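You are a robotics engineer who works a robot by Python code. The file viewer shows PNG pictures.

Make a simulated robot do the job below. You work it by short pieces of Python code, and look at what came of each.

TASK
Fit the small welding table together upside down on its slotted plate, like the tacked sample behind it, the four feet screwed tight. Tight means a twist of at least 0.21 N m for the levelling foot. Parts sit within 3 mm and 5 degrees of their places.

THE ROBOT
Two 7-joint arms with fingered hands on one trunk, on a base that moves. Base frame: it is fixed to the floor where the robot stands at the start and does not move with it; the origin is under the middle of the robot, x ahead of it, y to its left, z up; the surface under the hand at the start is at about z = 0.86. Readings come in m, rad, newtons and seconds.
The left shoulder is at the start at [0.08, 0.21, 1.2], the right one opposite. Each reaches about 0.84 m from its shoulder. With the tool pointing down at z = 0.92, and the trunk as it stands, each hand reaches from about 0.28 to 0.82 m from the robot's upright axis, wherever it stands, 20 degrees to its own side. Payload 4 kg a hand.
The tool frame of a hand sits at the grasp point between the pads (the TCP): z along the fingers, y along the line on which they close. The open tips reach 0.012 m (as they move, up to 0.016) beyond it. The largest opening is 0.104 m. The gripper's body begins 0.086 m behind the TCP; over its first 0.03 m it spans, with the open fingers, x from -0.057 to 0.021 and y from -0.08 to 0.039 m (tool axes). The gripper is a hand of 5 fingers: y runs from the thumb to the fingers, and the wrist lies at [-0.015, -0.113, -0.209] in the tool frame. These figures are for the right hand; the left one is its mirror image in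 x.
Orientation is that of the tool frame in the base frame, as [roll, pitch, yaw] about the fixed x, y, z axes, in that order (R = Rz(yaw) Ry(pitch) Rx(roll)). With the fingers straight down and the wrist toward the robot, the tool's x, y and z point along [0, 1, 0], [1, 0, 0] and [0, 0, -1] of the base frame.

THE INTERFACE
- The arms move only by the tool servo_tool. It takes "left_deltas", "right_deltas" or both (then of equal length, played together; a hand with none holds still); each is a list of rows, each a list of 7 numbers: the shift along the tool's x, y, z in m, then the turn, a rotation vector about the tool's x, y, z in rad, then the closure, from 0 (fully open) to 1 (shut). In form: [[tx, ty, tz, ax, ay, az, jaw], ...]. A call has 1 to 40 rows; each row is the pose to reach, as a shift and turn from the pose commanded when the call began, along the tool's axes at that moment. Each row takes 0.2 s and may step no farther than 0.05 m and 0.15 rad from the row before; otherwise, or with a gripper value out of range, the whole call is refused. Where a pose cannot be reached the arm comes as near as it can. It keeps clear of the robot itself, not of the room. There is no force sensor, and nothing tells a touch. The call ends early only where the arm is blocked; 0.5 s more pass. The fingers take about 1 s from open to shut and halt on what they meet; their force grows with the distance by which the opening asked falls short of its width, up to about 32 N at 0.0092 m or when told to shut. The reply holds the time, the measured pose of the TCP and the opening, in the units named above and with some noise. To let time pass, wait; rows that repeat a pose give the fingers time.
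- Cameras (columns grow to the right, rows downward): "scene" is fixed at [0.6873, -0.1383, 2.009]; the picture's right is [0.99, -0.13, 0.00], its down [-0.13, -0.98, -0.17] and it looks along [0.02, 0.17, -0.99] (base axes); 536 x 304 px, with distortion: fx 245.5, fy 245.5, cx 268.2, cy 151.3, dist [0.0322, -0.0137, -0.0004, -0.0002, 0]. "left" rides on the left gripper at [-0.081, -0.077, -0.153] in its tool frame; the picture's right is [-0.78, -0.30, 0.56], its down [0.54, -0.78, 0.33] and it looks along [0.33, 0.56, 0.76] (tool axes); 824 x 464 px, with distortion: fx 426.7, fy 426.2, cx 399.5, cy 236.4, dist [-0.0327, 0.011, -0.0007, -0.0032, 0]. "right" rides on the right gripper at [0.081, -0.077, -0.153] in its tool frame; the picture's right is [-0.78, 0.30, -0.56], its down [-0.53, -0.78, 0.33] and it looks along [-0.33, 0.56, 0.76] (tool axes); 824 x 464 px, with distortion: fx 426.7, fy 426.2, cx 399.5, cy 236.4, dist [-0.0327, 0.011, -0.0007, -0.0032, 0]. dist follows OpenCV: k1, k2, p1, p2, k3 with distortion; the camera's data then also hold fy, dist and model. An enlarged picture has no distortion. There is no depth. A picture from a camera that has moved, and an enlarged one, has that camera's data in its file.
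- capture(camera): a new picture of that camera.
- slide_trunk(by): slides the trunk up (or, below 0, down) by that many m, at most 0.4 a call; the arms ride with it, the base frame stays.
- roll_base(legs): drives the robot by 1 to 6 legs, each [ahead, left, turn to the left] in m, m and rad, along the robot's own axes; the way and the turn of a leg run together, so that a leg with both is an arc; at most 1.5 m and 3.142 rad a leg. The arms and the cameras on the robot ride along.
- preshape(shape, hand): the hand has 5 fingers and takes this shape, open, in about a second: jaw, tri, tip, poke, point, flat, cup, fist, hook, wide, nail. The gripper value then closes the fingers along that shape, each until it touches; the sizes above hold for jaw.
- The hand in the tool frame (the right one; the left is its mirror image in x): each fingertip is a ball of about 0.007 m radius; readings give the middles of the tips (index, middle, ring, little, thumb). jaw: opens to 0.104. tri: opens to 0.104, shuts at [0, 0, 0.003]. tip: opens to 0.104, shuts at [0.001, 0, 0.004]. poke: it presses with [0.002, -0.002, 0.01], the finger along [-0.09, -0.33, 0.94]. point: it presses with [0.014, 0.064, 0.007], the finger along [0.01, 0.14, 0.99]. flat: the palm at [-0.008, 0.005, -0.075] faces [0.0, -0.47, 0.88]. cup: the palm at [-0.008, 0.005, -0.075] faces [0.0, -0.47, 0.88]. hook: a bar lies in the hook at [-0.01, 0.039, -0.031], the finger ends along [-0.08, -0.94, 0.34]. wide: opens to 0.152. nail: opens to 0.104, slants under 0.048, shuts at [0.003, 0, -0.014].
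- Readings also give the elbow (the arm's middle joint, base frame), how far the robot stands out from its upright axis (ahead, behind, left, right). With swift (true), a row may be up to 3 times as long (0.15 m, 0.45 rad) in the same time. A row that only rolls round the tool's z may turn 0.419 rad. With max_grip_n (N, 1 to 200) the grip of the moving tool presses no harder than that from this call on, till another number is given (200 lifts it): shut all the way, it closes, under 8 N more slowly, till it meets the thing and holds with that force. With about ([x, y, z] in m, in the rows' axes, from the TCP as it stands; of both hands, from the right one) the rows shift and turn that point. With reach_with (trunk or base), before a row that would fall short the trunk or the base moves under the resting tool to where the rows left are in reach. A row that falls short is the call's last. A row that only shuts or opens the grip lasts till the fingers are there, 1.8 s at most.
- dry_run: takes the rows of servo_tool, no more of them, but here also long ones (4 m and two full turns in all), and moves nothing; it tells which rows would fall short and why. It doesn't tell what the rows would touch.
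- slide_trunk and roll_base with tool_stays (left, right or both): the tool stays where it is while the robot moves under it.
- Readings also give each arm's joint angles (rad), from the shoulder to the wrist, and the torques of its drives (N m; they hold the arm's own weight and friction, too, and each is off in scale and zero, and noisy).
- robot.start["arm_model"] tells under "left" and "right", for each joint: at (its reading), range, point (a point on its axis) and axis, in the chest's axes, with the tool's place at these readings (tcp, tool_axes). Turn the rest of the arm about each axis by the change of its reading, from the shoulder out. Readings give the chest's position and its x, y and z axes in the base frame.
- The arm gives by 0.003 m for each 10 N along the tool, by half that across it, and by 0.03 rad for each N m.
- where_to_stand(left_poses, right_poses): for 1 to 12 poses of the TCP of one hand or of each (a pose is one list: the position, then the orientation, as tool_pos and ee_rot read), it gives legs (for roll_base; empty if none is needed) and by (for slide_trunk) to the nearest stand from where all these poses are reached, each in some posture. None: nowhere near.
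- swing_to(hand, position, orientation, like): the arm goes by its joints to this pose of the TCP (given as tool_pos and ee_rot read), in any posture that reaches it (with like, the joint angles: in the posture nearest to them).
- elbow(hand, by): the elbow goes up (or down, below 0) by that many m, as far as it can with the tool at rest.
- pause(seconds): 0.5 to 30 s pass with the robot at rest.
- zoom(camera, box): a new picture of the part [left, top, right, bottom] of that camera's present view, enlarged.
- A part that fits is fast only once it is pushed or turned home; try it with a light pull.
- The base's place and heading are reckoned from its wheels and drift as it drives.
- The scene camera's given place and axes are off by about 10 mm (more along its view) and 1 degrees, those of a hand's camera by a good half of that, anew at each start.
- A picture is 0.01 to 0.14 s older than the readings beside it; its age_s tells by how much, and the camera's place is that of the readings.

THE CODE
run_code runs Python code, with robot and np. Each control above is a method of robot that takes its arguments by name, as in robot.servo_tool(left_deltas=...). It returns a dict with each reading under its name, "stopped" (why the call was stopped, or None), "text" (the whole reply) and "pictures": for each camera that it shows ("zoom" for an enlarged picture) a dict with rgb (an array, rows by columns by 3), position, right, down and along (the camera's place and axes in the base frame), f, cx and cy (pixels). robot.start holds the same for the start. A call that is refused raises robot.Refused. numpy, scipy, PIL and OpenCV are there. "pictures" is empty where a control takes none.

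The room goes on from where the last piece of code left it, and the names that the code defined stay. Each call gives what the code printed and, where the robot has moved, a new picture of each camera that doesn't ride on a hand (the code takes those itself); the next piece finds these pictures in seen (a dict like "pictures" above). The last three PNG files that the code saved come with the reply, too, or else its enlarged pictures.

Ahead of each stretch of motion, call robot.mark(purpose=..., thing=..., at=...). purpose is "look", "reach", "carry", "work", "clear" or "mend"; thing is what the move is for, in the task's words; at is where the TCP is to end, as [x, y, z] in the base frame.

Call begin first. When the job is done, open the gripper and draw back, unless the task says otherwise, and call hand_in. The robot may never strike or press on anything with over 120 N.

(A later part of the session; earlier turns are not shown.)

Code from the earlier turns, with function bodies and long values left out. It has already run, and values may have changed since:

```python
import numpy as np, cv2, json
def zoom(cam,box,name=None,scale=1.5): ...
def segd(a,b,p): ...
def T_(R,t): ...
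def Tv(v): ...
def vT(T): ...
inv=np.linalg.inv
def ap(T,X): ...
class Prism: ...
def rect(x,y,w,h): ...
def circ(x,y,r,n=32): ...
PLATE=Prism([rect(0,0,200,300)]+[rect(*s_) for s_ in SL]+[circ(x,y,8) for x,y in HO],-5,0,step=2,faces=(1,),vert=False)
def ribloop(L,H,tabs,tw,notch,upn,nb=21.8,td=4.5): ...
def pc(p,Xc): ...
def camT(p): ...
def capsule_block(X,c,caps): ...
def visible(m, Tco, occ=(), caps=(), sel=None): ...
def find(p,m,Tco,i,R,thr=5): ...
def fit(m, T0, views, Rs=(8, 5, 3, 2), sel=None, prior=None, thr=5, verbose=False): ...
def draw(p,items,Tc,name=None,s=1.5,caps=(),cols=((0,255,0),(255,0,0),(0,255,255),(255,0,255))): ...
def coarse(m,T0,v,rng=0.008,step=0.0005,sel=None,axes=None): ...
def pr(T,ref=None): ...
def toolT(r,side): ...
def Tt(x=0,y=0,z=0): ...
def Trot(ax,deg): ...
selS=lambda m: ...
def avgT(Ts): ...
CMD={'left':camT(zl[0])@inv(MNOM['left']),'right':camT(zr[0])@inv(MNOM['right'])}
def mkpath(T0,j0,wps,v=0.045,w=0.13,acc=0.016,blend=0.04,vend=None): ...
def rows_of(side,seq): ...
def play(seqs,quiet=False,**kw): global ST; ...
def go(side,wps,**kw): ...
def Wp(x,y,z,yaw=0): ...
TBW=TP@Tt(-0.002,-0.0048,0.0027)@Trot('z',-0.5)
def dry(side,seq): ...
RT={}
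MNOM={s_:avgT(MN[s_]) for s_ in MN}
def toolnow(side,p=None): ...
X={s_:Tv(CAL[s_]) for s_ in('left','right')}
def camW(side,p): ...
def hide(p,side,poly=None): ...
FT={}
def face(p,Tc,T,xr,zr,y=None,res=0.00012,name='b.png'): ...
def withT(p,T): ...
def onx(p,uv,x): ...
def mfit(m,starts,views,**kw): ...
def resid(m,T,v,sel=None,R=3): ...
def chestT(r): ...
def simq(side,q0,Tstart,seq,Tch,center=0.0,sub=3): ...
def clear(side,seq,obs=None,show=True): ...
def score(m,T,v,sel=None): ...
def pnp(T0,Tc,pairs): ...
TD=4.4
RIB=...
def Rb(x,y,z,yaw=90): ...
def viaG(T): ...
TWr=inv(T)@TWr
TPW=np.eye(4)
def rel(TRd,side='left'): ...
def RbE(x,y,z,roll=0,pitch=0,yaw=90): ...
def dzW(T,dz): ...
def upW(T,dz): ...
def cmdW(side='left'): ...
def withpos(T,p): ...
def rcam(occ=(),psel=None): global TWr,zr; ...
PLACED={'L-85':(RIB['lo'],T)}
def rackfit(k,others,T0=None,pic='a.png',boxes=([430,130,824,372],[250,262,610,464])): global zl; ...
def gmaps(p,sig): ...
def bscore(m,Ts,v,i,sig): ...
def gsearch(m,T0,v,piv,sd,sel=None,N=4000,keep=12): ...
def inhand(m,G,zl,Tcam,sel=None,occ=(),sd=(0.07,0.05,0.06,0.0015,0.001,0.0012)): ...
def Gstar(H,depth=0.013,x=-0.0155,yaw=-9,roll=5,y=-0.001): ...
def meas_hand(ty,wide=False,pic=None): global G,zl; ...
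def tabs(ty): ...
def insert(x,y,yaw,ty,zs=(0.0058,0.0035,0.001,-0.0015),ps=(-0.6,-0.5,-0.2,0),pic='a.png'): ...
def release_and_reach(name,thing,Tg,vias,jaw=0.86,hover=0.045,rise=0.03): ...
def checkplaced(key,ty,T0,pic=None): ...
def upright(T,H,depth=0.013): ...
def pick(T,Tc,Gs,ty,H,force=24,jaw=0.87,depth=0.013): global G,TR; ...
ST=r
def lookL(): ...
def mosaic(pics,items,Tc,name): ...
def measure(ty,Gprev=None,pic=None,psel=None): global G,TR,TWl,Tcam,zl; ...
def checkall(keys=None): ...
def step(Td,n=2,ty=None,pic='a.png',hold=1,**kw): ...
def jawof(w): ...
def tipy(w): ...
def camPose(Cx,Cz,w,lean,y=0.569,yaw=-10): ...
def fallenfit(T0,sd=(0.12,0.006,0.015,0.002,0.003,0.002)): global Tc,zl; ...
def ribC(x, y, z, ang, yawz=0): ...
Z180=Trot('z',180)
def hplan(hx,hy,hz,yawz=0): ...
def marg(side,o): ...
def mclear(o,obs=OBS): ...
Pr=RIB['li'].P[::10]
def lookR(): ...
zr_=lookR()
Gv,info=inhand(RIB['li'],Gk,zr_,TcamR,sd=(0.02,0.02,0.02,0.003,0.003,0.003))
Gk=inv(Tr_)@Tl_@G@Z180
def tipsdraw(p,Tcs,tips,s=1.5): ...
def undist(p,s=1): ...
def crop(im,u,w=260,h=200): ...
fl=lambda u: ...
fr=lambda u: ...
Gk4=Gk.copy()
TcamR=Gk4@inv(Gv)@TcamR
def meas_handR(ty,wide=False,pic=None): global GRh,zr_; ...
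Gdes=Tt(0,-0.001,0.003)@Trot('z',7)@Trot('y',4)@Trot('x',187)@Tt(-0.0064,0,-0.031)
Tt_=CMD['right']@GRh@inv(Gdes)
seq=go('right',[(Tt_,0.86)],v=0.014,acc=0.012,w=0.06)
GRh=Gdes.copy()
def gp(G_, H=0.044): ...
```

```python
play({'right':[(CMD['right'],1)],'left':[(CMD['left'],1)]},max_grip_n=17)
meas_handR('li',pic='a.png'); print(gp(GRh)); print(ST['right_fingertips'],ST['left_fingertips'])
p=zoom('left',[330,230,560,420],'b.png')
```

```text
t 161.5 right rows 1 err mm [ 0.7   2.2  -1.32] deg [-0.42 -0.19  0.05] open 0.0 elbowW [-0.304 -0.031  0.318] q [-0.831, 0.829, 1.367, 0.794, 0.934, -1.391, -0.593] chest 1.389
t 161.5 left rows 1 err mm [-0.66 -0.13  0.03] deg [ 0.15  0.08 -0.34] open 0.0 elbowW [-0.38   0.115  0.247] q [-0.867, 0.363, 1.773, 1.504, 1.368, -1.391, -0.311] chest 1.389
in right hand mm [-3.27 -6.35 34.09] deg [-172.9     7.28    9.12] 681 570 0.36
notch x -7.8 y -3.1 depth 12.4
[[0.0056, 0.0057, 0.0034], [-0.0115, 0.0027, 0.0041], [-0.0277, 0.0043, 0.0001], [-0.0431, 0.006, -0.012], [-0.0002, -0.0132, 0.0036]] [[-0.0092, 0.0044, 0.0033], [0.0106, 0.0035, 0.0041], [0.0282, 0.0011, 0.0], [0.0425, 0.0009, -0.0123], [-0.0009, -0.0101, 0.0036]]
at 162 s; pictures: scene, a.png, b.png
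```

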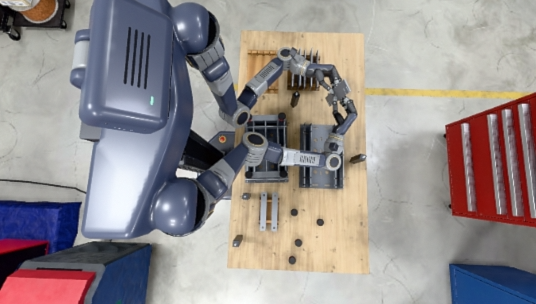

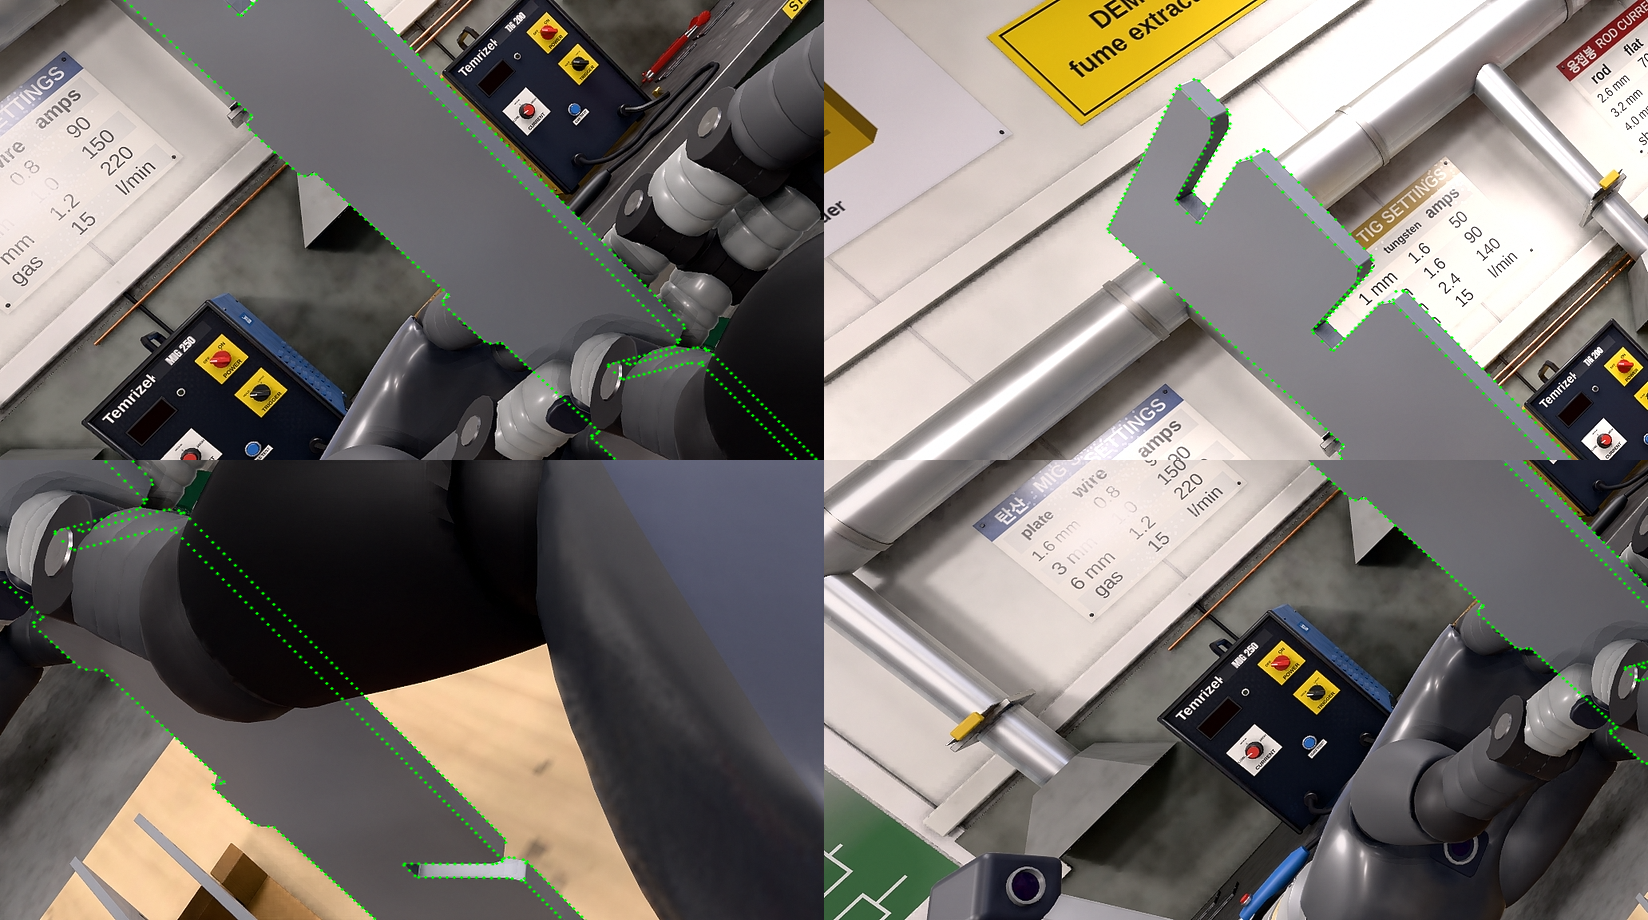

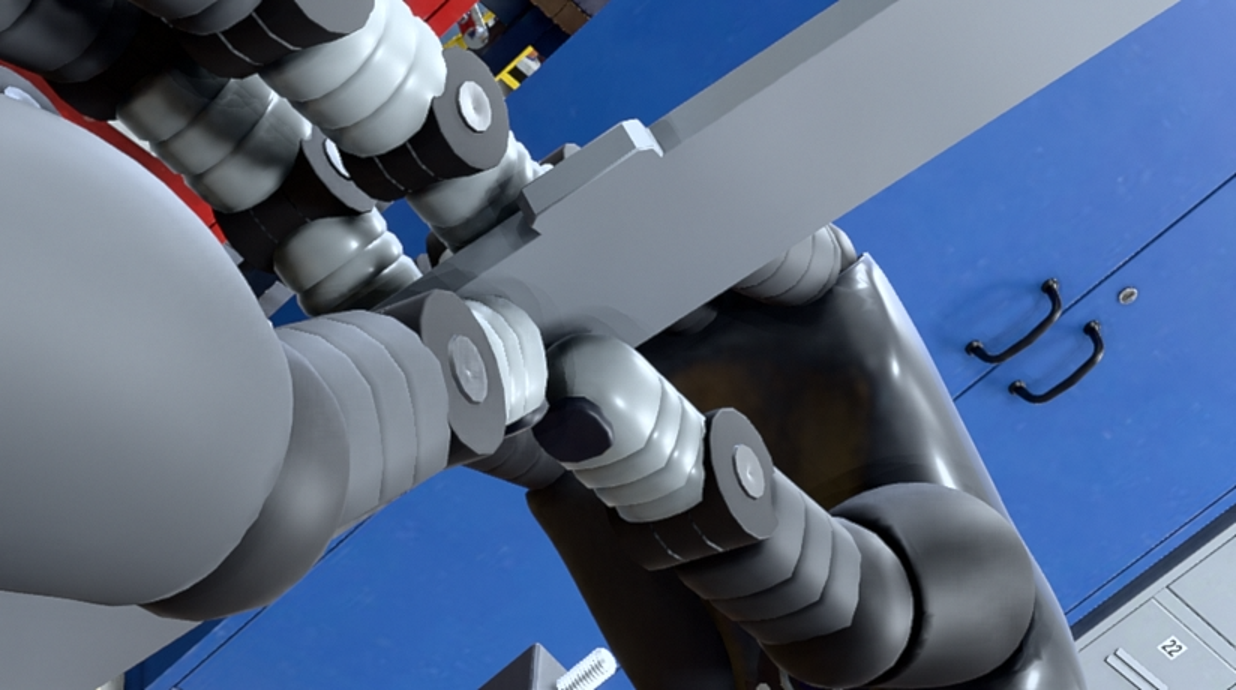

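```python
def tips(r,side): return np.round(np.array(r[side+'_fingertips'])*1e3,1).tolist()
r=robot.capture(camera='right'); print([k for k in r.keys()])
for k in range(3):
    r=robot.pause(seconds=0.5); print(r['time'],'R',tips(r,'right'),'\n   L',tips(r,'left'))
ST=r; meas_handR('li'); print(gp(GRh))
```

```text
['stopped', 'text', 'taken', 'pictures']
162.0 R [[5.0, 5.1, 2.5], [-9.8, 3.1, 3.0], [-27.5, 0.2, -1.5], [-44.0, 2.8, -12.7], [1.3, -9.2, 2.9]] 
   L [[-3.7, 5.4, 3.8], [11.3, 3.9, 4.8], [27.2, -0.2, -0.2], [42.5, 0.9, -12.3], [-0.6, -9.3, 2.6]]
162.5 R [[5.0, 5.1, 2.5], [-9.7, 1.9, 3.4], [-28.4, -1.4, -0.4], [-43.6, 2.2, -11.1], [1.3, -9.2, 2.9]] 
   L [[-5.0, 5.3, 4.5], [10.9, 3.0, 3.7], [27.8, 0.6, 0.1], [42.5, 0.9, -12.3], [-1.6, -9.4, 3.6]]
163.0 R [[5.1, 6.0, 3.4], [-9.7, 1.9, 3.4], [-28.4, -1.4, -0.4], [-43.6, 2.2, -11.1], [1.3, -9.2, 2.9]] 
   L [[-3.1, 6.3, 4.4], [11.6, 3.6, 3.8], [26.3, -0.3, -0.2], [42.5, 0.9, -12.3], [-0.9, -8.3, 3.0]]
in right hand mm [-2.86 -4.25 33.29] deg [-174.16    6.85   17.59] 600 571 0.34
notch x -7.3 y -2.4 depth 13.3
at 163 s; pictures: scene, 516_zoom.png, 517_zoom.png, 518_zoom.png
```

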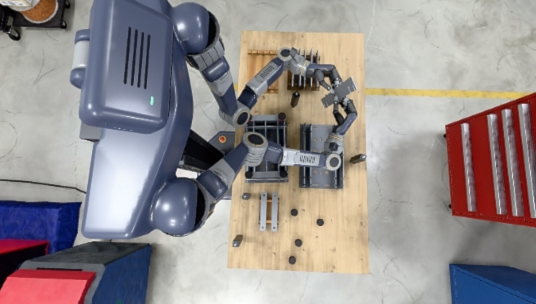

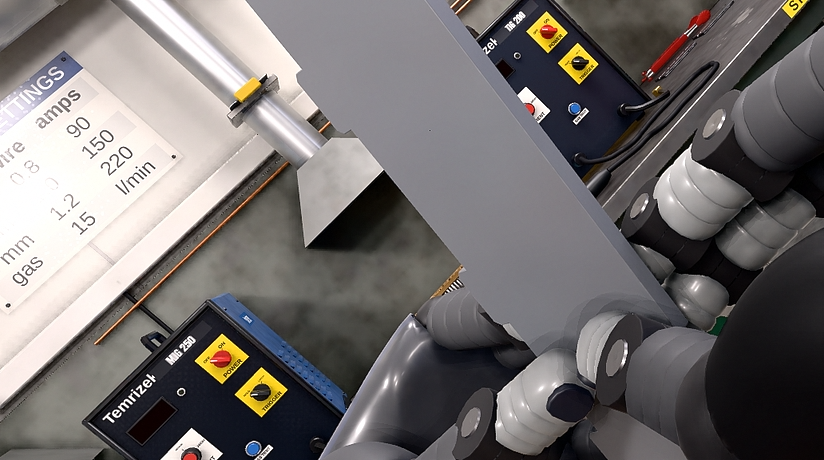

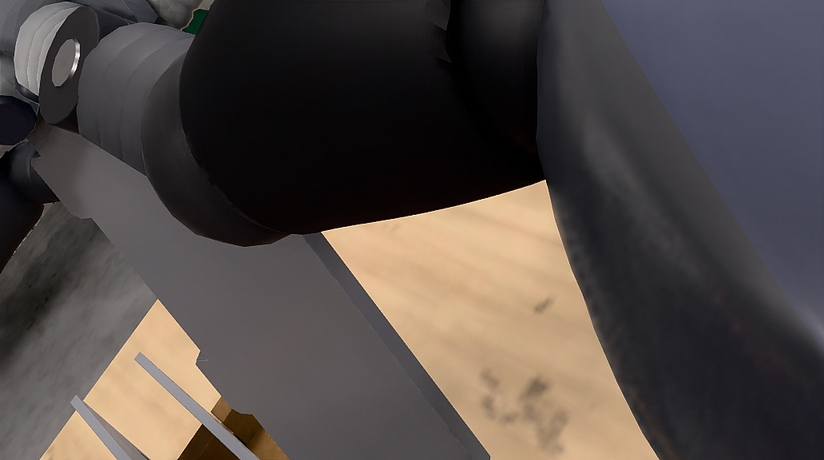

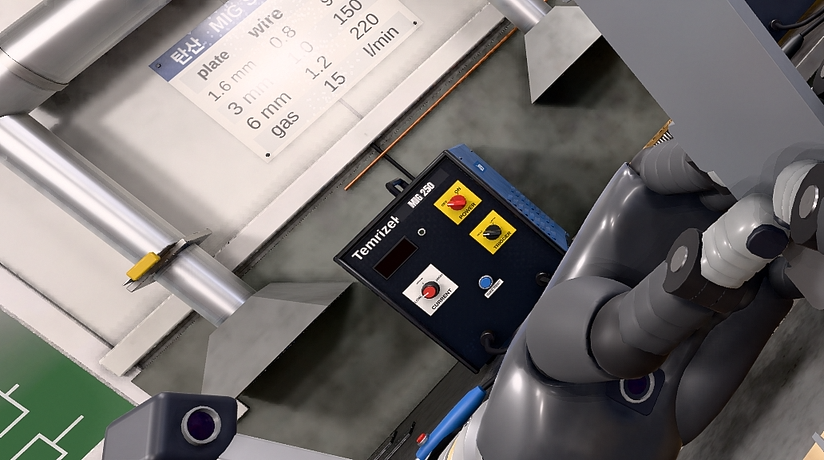

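```python
robot.mark(purpose='mend',thing='dropped long rib (left hand lets go)',at=[float(a) for a in CMD['left'][:3,3]])
play({'right':[(CMD['right'],1)],'left':[(CMD['left'],0.76)]},max_grip_n=17)
meas_handR('li',wide=True,pic='a.png'); print(gp(GRh)); print(tips(ST,'right'),tips(ST,'left'))
```

```text
t 164.6 right rows 1 err mm [ 0.11  2.46 -0.9 ] deg [-0.25 -0.19  0.05] open 0.0003 elbowW [-0.298 -0.031  0.313] q [-0.829, 0.829, 1.365, 0.794, 0.934, -1.391, -0.597] chest 1.389
t 164.6 left rows 1 err mm [ 0.16 -0.04 -0.54] deg [ 0.19 -0.09 -0.24] open 0.0238 elbowW [-0.379  0.118  0.243] q [-0.869, 0.365, 1.775, 1.504, 1.37, -1.391, -0.311] chest 1.389
in right hand mm [-6.35 -4.34 32.72] deg [-175.53    2.09   15.72] 608 588 0.23
notch x -8.0 y -2.4 depth 14.2
[[5.1, 6.0, 3.4], [-9.7, 1.9, 3.4], [-27.6, -2.3, 0.9], [-43.6, 2.2, -11.1], [0.8, -8.8, 2.3]] [[-6.3, 19.7, 3.8], [10.4, 19.4, 4.2], [28.0, 20.2, -0.1], [43.2, 22.2, -11.7], [-0.3, -20.7, 3.0]]
at 165 s; pictures: scene, a.png
```

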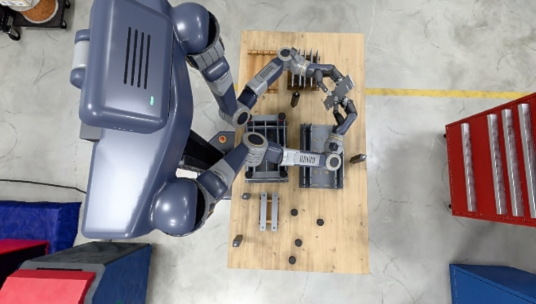

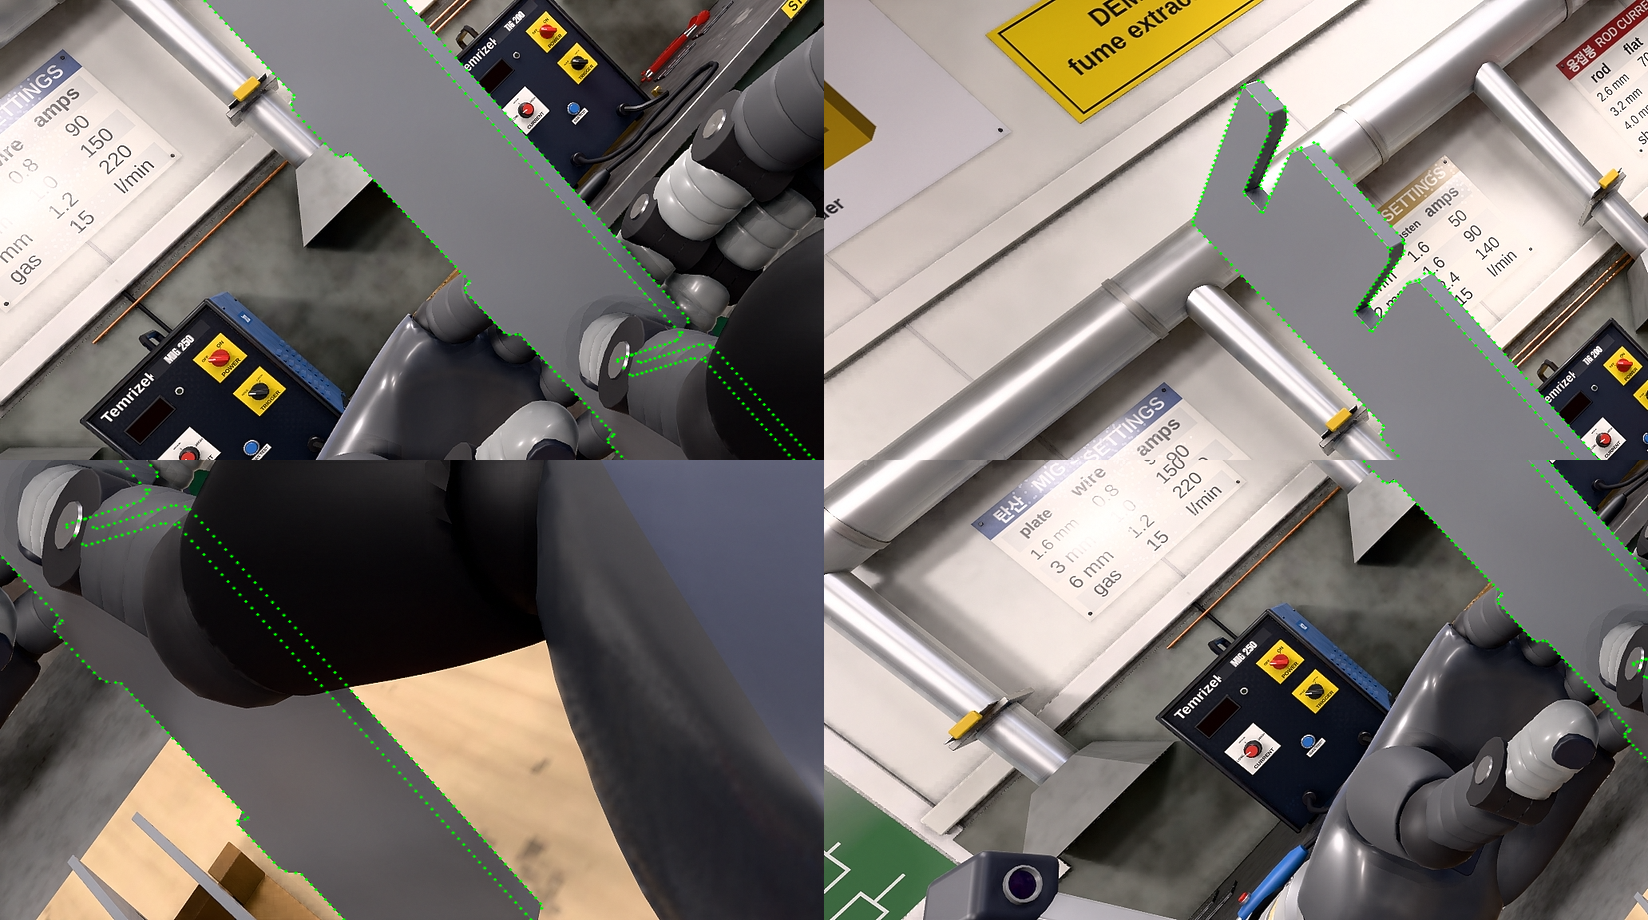

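```python
print({k:(v[0],pr(v[1])) for k,v in RT.items()}); print(FT.keys())
Gr=GRh.copy(); toR=lambda T:(TBW@T@Z180@inv(Gr),1)
print(pr(cmdW('right')@Gr@Z180@Tt(0,0,0.022)))
sr=go('right',[toR(ribC(0,0.13,0.245,118,13)),toR(ribC(0,0.04,0.175,158,4)),toR(ribC(0,0,0.11,180,0)),toR(ribC(0,0,0.058,180,0))],v=0.04,acc=0.008,w=0.12)
sr=[(CMD['right'],1)]*2+sr
TLpre=RT['c2'][1]@Tt(0,0,0.06)@inv(Gstar(0.056,roll=5,y=-0.001,x=0.001,yaw=-10,depth=0.012))
sl=go('left',[(CMD['left']@Tt(0,0,-0.06),0.76),(TBW@Tt(-0.085,0.375,0.2)@Trot('z',8)@Trot('x',-30)@Wp(0,0,0,-10),0.76),(TBW@TLpre,0.8)],v=0.04,acc=0.014,w=0.12)
print(len(sl),len(sr))
o=clear('left',sl); print(marg('left',o)); o2=clear('right',sr); print(marg('right',o2))
HB=np.array([[x,y,z] for x in(-0.024,0.058) for y in(-0.04,0.04) for z in (0.01,-0.05,-0.12)]+[[-0.1,-0.09,-0.15],[0,0,0.011]])
for k,(T,j) in enumerate(sr):
    P=ap(inv(TBW)@T@Gr,Pr); Tl=inv(TBW)@sl[min(k,len(sl)-1)][0]; H_=ap(Tl,HB)
    print(k,'zmin %.3f'%P[:,2].min(),'to left TCP %.3f'%np.linalg.norm(P-Tl[:3,3],axis=1).min(),'box %.3f'%np.linalg.norm(P[:,None]-H_[None],axis=2).min(),'left-leg %.3f'%np.sqrt((H_[:,0]+0.1345)**2+(H_[:,1]-0.2466)**2+np.maximum(H_[:,2]-0.143,0)**2).min(),np.round(o2[k][0],2))
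n=max(len(sl),len(sr)); sl2=sl+[sl[-1]]*(n-len(sl)); sr2=sr+[sr[-1]]*(n-len(sr))
r=robot.dry_run(left_deltas=rows_of('left',sl2),right_deltas=rows_of('right',sr2)); print(r['text'])
```

```text
{'l1': ('li', 'mm [-348.82  410.02    7.5 ] deg [ 0.    0.   89.88]'), 'l2': ('lo', 'mm [-318.97  409.99    7.5 ] deg [ 0.    0.   89.88]'), 'l3': ('li', 'mm [-284.72  407.8     7.5 ] deg [ 0.    0.   89.88]'), 'l4': ('lo', 'mm [-258.95  409.97    7.5 ] deg [ 0.   0.  89.9]'), 'l5': ('li', 'mm [-229.07  409.95    7.5 ] deg [-0.    0.   89.88]'), 'c1': ('ci', 'mm [-148.99  410.06    7.5 ] deg [-0.    0.   89.92]'), 'c2': ('co', 'mm [-119.04  410.04    7.5 ] deg [-0.    0.   89.92]'), 'c3': ('ci', 'mm [-89.01 409.96   7.5 ] deg [ 0.    0.   89.91]'), 'c4': ('co', 'mm [-59.04 410.06   7.5 ] deg [ 0.    0.   89.91]'), 'c5': ('ci', 'mm [-29.04 410.11   7.5 ] deg [ 0.    0.   89.91]')}
dict_keys(['l1', 'l2', 'l3', 'l4', 'l1g', 'l2g', 'l3g', 'l5'])
mm [  3.04 195.18 253.77] deg [-151.95   85.75  143.63]
18 23
rows 18 min clear 0.083 at 0 min margin 0.10 end q [ 0.13  0.15  0.82  1.71  0.54 -1.47 -1.11] elbow [-0.404  0.204  0.223]
(np.float64(0.1), 10, 5, np.float64(0.53))
rows 23 min clear 0.102 at 22 min margin 0.59 end q [-1.28  0.45  1.12  1.38 -0.4  -0.87 -0.09] elbow [-0.416 -0.083  0.248]
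(np.float64(0.59), 20, 0, np.float64(0.59))
0 zmin 0.108 to left TCP 0.006 box 0.008 left-leg 0.096 [-0.82  0.83  1.36  0.77  0.93 -1.39 -0.6 ]
1 zmin 0.108 to left TCP 0.027 box 0.016 left-leg 0.092 [-0.82  0.83  1.36  0.77  0.93 -1.39 -0.6 ]
2 zmin 0.108 to left TCP 0.055 box 0.045 left-leg 0.093 [-0.82  0.83  1.36  0.79  0.93 -1.39 -0.6 ]
3 zmin 0.108 to left TCP 0.073 box 0.062 left-leg 0.088 [-0.85  0.82  1.36  0.85  0.92 -1.38 -0.58]
4 zmin 0.106 to left TCP 0.092 box 0.080 left-leg 0.085 [-0.88  0.8   1.35  0.93  0.9  -1.37 -0.56]
5 zmin 0.104 to left TCP 0.113 box 0.095 left-leg 0.088 [-0.92  0.78  1.34  1.03  0.86 -1.36 -0.53]
6 zmin 0.103 to left TCP 0.135 box 0.112 left-leg 0.097 [-0.97  0.75  1.33  1.15  0.82 -1.34 -0.5 ]
7 zmin 0.103 to left TCP 0.158 box 0.130 left-leg 0.109 [-1.02  0.73  1.32  1.26  0.76 -1.31 -0.47]
8 zmin 0.104 to left TCP 0.177 box 0.145 left-leg 0.107 [-1.06  0.7   1.3   1.37  0.69 -1.28 -0.44]
9 zmin 0.103 to left TCP 0.192 box 0.158 left-leg 0.108 [-1.09  0.67  1.28  1.44  0.61 -1.26 -0.41]
10 zmin 0.100 to left TCP 0.203 box 0.169 left-leg 0.111 [-1.1   0.65  1.25  1.5   0.52 -1.25 -0.39]
11 zmin 0.097 to left TCP 0.207 box 0.173 left-leg 0.115 [-1.12  0.63  1.23  1.54  0.42 -1.24 -0.37]
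12 zmin 0.096 to left TCP 0.216 box 0.181 left-leg 0.117 [-1.14  0.61  1.21  1.58  0.32 -1.22 -0.35]
13 zmin 0.096 to left TCP 0.228 box 0.190 left-leg 0.121 [-1.16  0.59  1.18  1.61  0.21 -1.2  -0.33]
14 zmin 0.098 to left TCP 0.242 box 0.199 left-leg 0.130 [-1.18  0.57  1.16  1.63  0.11 -1.18 -0.3 ]
15 zmin 0.098 to left TCP 0.255 box 0.210 left-leg 0.139 [-1.21  0.55  1.14  1.63 -0.01 -1.15 -0.28]
16 zmin 0.095 to left TCP 0.264 box 0.221 left-leg 0.141 [-1.23  0.53  1.13  1.61 -0.13 -1.11 -0.24]
17 zmin 0.091 to left TCP 0.273 box 0.232 left-leg 0.142 [-1.25  0.52  1.11  1.57 -0.25 -1.07 -0.2 ]
18 zmin 0.086 to left TCP 0.284 box 0.242 left-leg 0.142 [-1.27  0.51  1.1   1.52 -0.38 -1.03 -0.15]
19 zmin 0.068 to left TCP 0.288 box 0.246 left-leg 0.142 [-1.28  0.49  1.1   1.47 -0.41 -0.98 -0.12]
20 zmin 0.048 to left TCP 0.289 box 0.247 left-leg 0.142 [-1.28  0.46  1.11  1.42 -0.4  -0.92 -0.1 ]
21 zmin 0.036 to left TCP 0.290 box 0.248 left-leg 0.142 [-1.28  0.45  1.12  1.39 -0.4  -0.89 -0.09]
22 zmin 0.032 to left TCP 0.291 box 0.248 left-leg 0.142 [-1.28  0.45  1.12  1.38 -0.4  -0.87 -0.09]
every row is in reach
left fingertips at the last pose, as now bent (base frame): [[0.913, 0.388, 0.979], [0.918, 0.404, 0.98], [0.925, 0.42, 0.984], [0.931, 0.434, 0.996], [0.877, 0.408, 0.977]]
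right fingertips at the last pose, as now bent (base frame): [[0.951, -0.01, 0.933], [0.948, -0.025, 0.934], [0.945, -0.042, 0.938], [0.95, -0.057, 0.951], [0.936, -0.016, 0.933]]
at 165 s; pictures: scene
```

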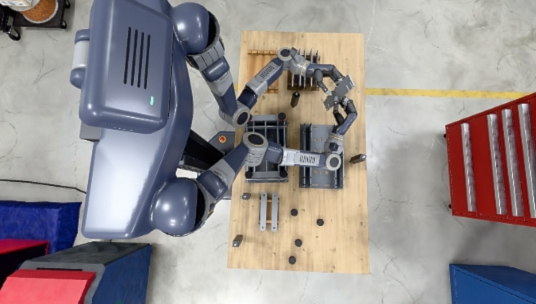

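```python
robot.mark(purpose='carry',thing='middle long rib',at=[float(a) for a in sr2[-1][0][:3,3]])
play({'left':sl2,'right':sr2},max_grip_n=17)
def measureR(ty,pic=None,psel=None,wide=False):
    global GRh,TRR,TWr,zr_
    occ=list(PLACED.values()); zr_=lookR(); m=RIB[ty]; Gp=GRh
    Tc=camW('right',zr_[0]); occT=[(o,TcamR@inv(Tc)@To) for o,To in occ]
    v=dict(pics=zr_[:3],T=TcamR,occ=occT)
    GRh,info=fit(m,Gp,[v],Rs=(10,6,4,3,2,2))
    if wide or info['inl']<0.92*info['n'] or info['sg']>0.33 or info['n']<350:
        G2,i2=inhand(m,Gp,zr_[:3],TcamR,occ=occT,sd=(0.07,0.03,0.05,0.001,0.001,0.001) if not wide else (0.07,0.09,0.07,0.002,0.0015,0.0015))
        if i2['inl']>info['inl']: GRh,info=G2,i2
    v=dict(pics=zr_,T=Tc,occ=[(m,Tc@inv(TcamR)@GRh)]+list(occ))
    T,i2=mfit(PLATE,[coarse(PLATE,TPW@Tt(0,0,dz),v,0.005,0.0005,sel=psel) for dz in(-0.002,0.001,0.003)],[v],Rs=(8,6,4,3,2,2),sel=psel)
    TWr=TPW@inv(T)@Tc; TRR=TWr@inv(TcamR)@GRh
    print('in hand',pr(GRh),info['n'],info['inl'],info['sg'],gp(GRh)); print('plate',pr(T),i2['n'],i2['inl'],i2['sg'],i2['sd']); print('RIB',pr(TRR))
    if pic: mosaic(zr_,[(m,TRR),(PLATE,TPW)]+list(occ),TWr,pic)
measureR('li','a.png',wide=True); print(tips(ST,'right'))
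```

```text
t 170.3 left rows 23 err mm [-0.45 -2.51  0.25] deg [ 0.08 -0.24  0.  ] open 0.0203 elbowW [-0.406  0.201  0.223] q [0.155, 0.138, 0.789, 1.719, 0.553, -1.478, -1.101] chest 1.3896
t 170.3 right rows 23 err mm [-1.76  1.74 -0.46] deg [ 0.04  0.36 -0.04] open 0.0 elbowW [-0.416 -0.085  0.248] q [-1.283, 0.452, 1.133, 1.386, -0.389, -0.873, -0.103] chest 1.3896
in hand mm [-5.27 -3.05 33.82] deg [-177.28    3.56   16.06] 525 509 0.17 notch x -7.5 y -2.2 depth 13.1
plate mm [ 1.92  2.72 -0.18] deg [0.02 0.   0.3 ] 484 482 0.33 [0.31 0.92 0.16 0.01 0.01 0.03]
RIB mm [ 1.02 -1.   35.5 ] deg [-1.67 -1.84 89.6 ]
[[7.8, 7.1, 4.2], [-9.7, 1.9, 3.4], [-26.3, -3.0, -2.1], [-43.6, 2.2, -11.1], [1.9, -8.7, 2.8]]
at 170 s; pictures: scene, a.png
```

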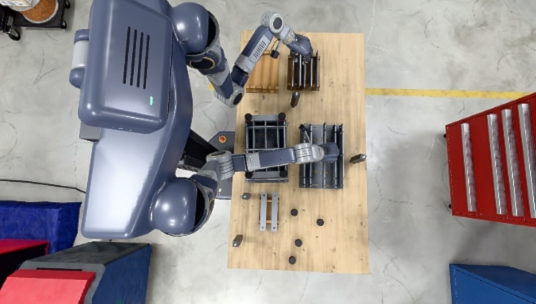

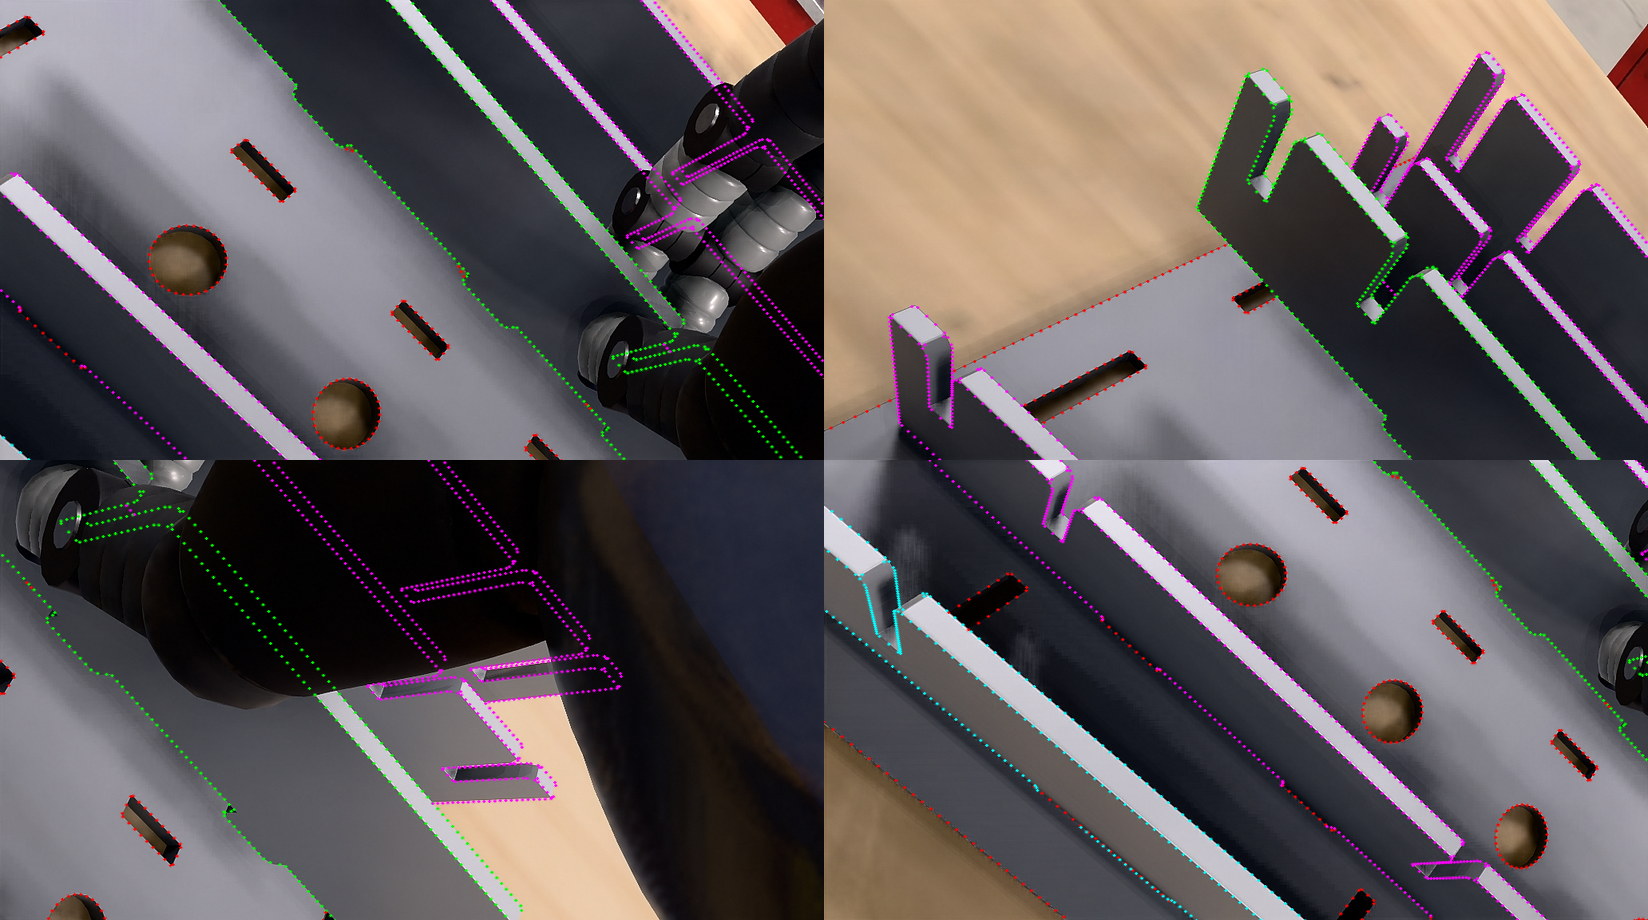

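```python
def relR(Td): return CMD['right']@GRh@inv(TRR)@Td@inv(GRh)
def tabsR(ty):
    xs={'li':(-88,-25,25,88),'lo':(-70,-34,34,70),'ci':(-77,77),'co':(-40,40)}[ty]
    print('tabs',[tuple(np.round(ap(TRR,np.array([x,0,-TD])*1e-3)*1e3,2).tolist()) for x in xs])
def stepR(Td,n=2,ty=None,pic='a.png',hold=1):
    T1=relR(Td); d=vT(inv(CMD['right'])@T1); T0=CMD['right']
    s=[(T0@Tv(d*(3*f*f-2*f**3)),1) for f in np.arange(1,n+1)/n]; s+=[s[-1]]*hold
    r=play({'right':s},quiet=True,max_grip_n=17); print('t',r['time'],'err',pr(toolT(r,'right'),CMD['right']),tips(r,'right'))
    if ty: measureR(ty,pic=pic); tabsR(ty)
robot.mark(purpose='carry',thing='middle long rib',at=[float(a) for a in relR(RbE(0,0,0))[:3,3]])
stepR(RbE(0,0,0.007,0,0.4,90),n=4,ty='li')
```

```text
t 171.4 err mm [-0.11  2.29 -1.3 ] deg [-0.2   0.2   0.39] [[7.8, 7.1, 4.2], [-10.5, 2.1, 3.0], [-26.3, -2.7, -2.3], [-43.6, 2.2, -11.1], [1.9, -8.7, 2.8]]
in hand mm [-5.23 -2.99 33.83] deg [-177.9     3.63   16.95] 537 523 0.17 notch x -7.4 y -2.5 depth 13.1
plate mm [ 2.09  1.23 -1.79] deg [0.09 0.07 0.26] 420 414 0.35 [0.3  0.73 0.17 0.01 0.01 0.03]
RIB mm [0.02 1.38 8.91] deg [-0.98  0.33 88.67]
tabs [(-1.94, -86.62, 5.01), (-0.49, -23.64, 4.65), (0.67, 26.35, 4.37), (2.13, 89.33, 4.0)]
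at 171 s; pictures: scene, a.png
```

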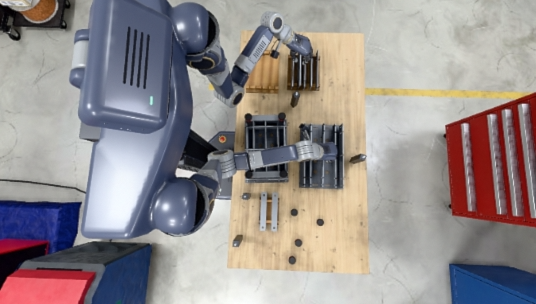

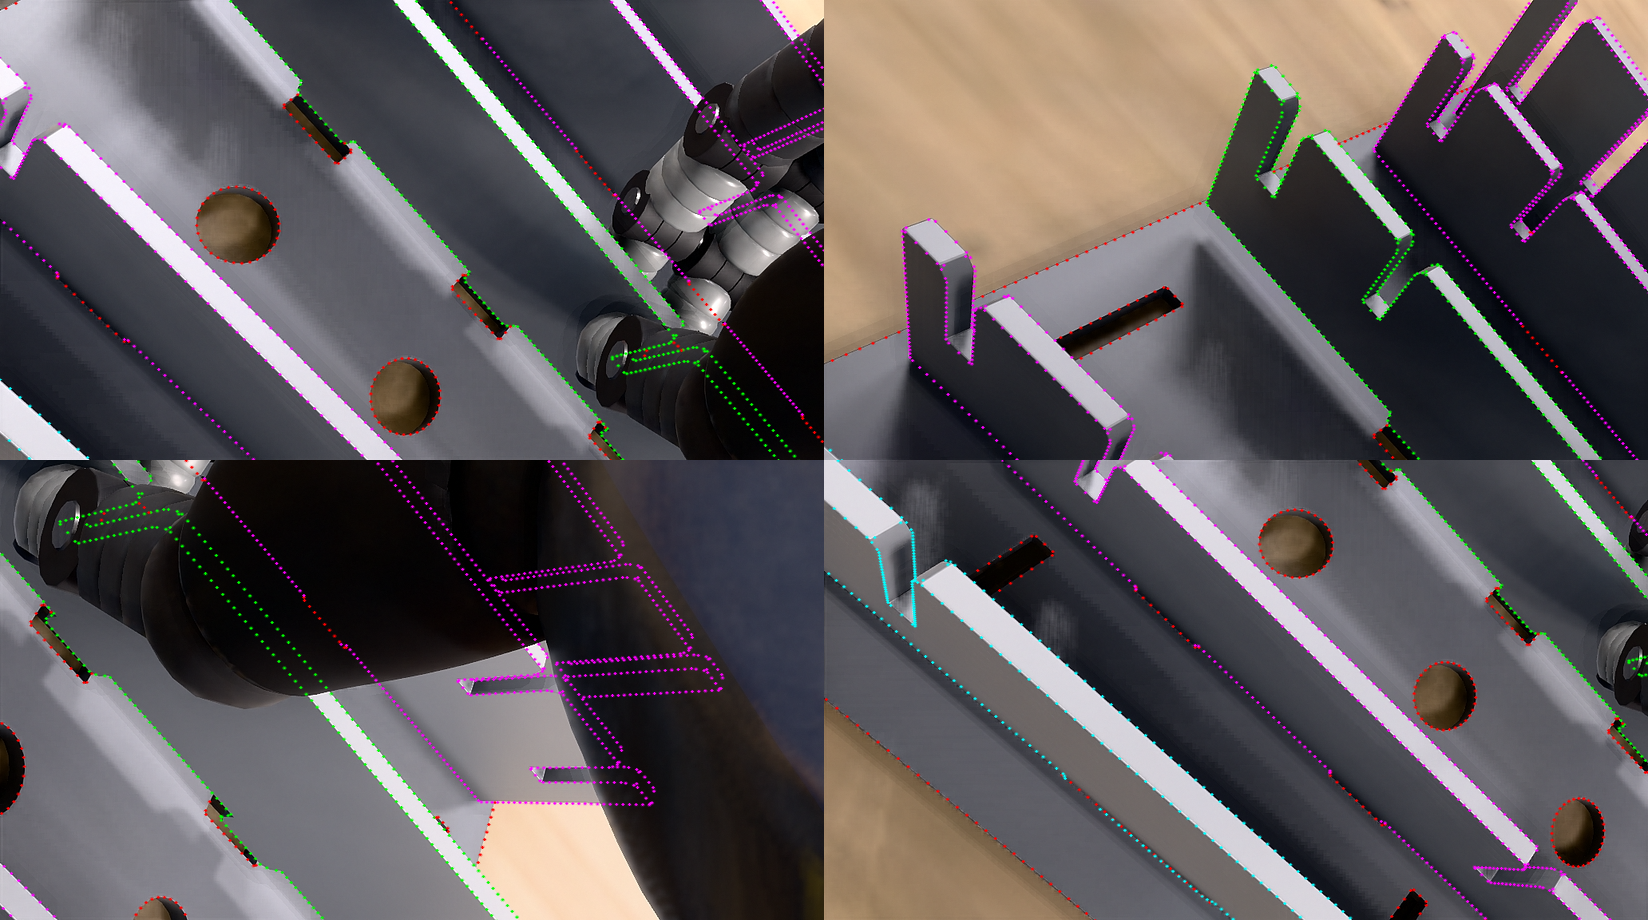

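```python
stepR(RbE(0,0.3,0.0052,0,0.4,90)@Tt(0,0,0) if False else RbE(0,0.0003,0.0054,-0.3,0.4,89.9),n=2,ty='li')
```

```text
t 172.1 err mm [ 0.13  1.17 -0.57] deg [-0.54  0.25  0.29] [[7.8, 7.1, 4.2], [-10.5, 2.1, 3.0], [-26.3, -2.7, -2.3], [-43.6, 2.2, -11.1], [1.9, -8.7, 2.8]]
in hand mm [-5.13 -2.98 33.83] deg [-177.89    3.82   16.99] 530 519 0.16 notch x -7.4 y -2.5 depth 13.1
plate mm [ 1.15  1.1  -2.44] deg [-0.01  0.19  0.31] 398 391 0.34 [0.24 0.64 0.15 0.01 0.01 0.02]
RIB mm [0.16 0.33 4.94] deg [-0.5   0.24 89.94]
tabs [(0.11, -87.68, 0.91), (0.18, -24.68, 0.64), (0.23, 25.32, 0.43), (0.3, 88.31, 0.17)]
at 172 s; pictures: scene, a.png
```

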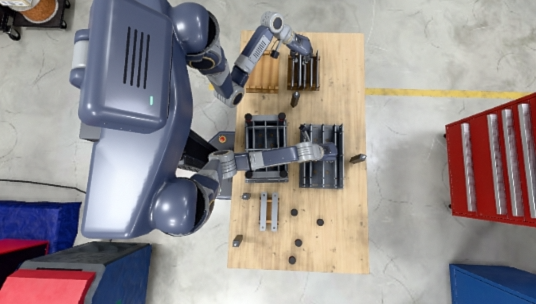

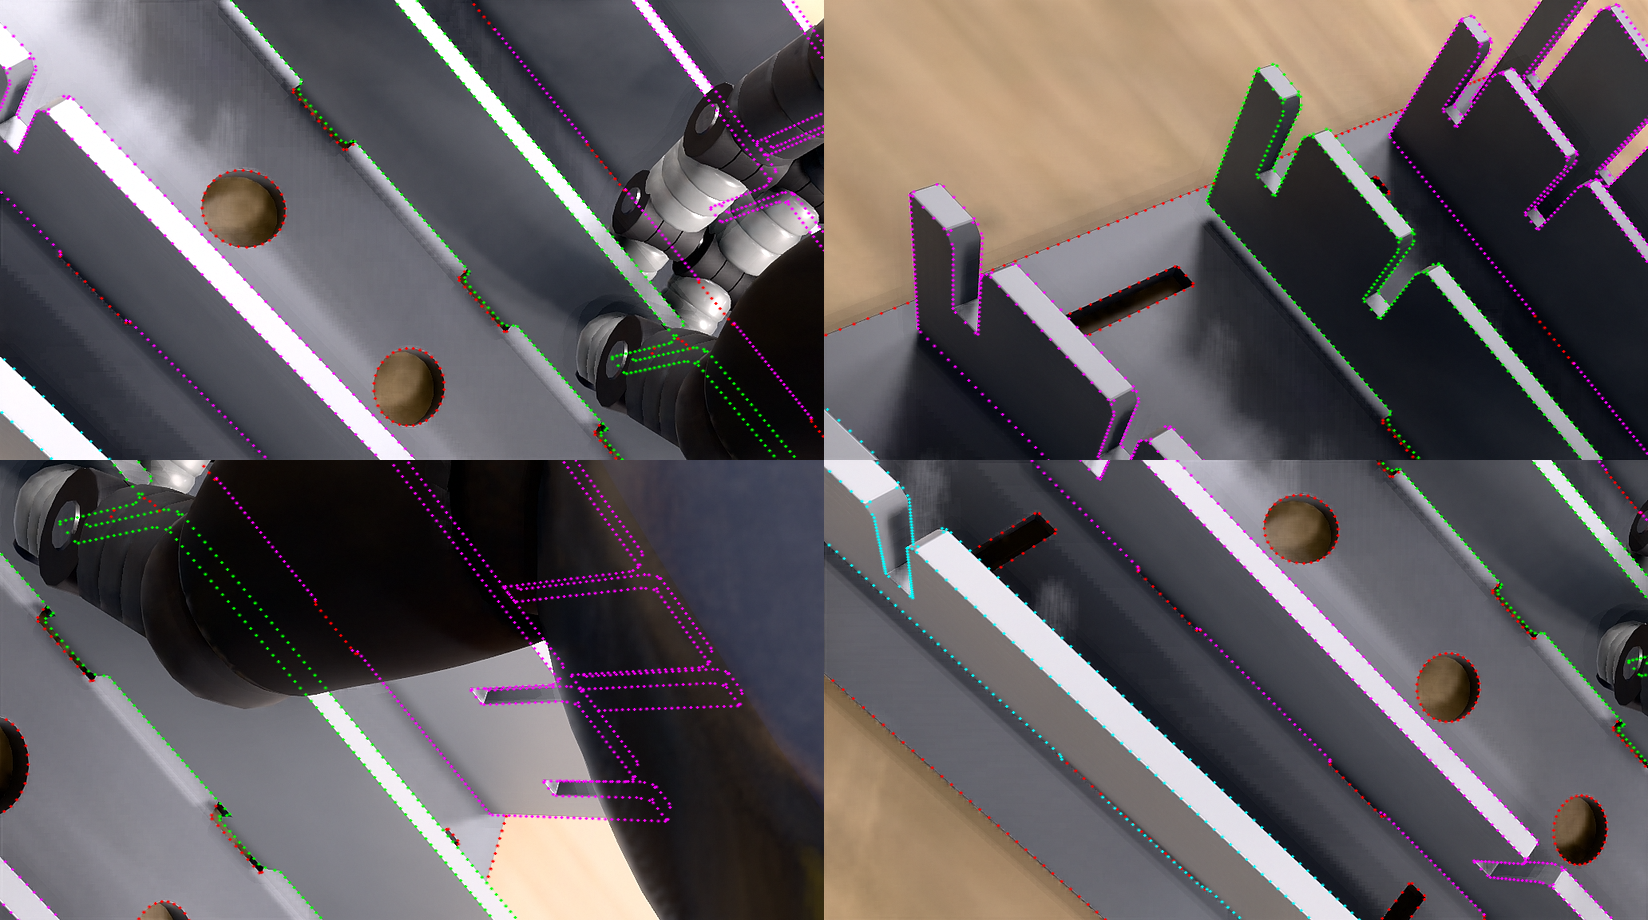

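```python
robot.mark(purpose='work',thing='middle long rib (press home)',at=[float(a) for a in relR(RbE(0,0,-0.001))[:3,3]])
stepR(RbE(0.0,0.0002,-0.001,-0.3,0.0,89.95),n=3,ty='li')
```

```text
t 173.5 err mm [-0.07  3.34 -2.04] deg [-0.09 -0.04  0.19] [[7.2, 5.9, 4.1], [-10.5, 2.1, 3.0], [-26.3, -2.7, -2.3], [-43.6, 2.2, -11.1], [1.9, -8.7, 2.8]]
in hand mm [-5.07 -3.2  33.12] deg [-177.96    4.     17.02] 441 430 0.22 notch x -7.4 y -2.8 depth 13.8
plate mm [ 1.62  1.51 -1.3 ] deg [0.06 0.06 0.16] 397 386 0.35 [0.2  0.54 0.14 0.01 0.01 0.02]
RIB mm [-0.06 -0.27  0.43] deg [-0.11  0.06 90.  ]
tabs [(-0.06, -88.27, -3.88), (-0.05, -25.27, -3.95), (-0.05, 24.73, -4.0), (-0.05, 87.73, -4.07)]
at 174 s; pictures: scene, a.png
```

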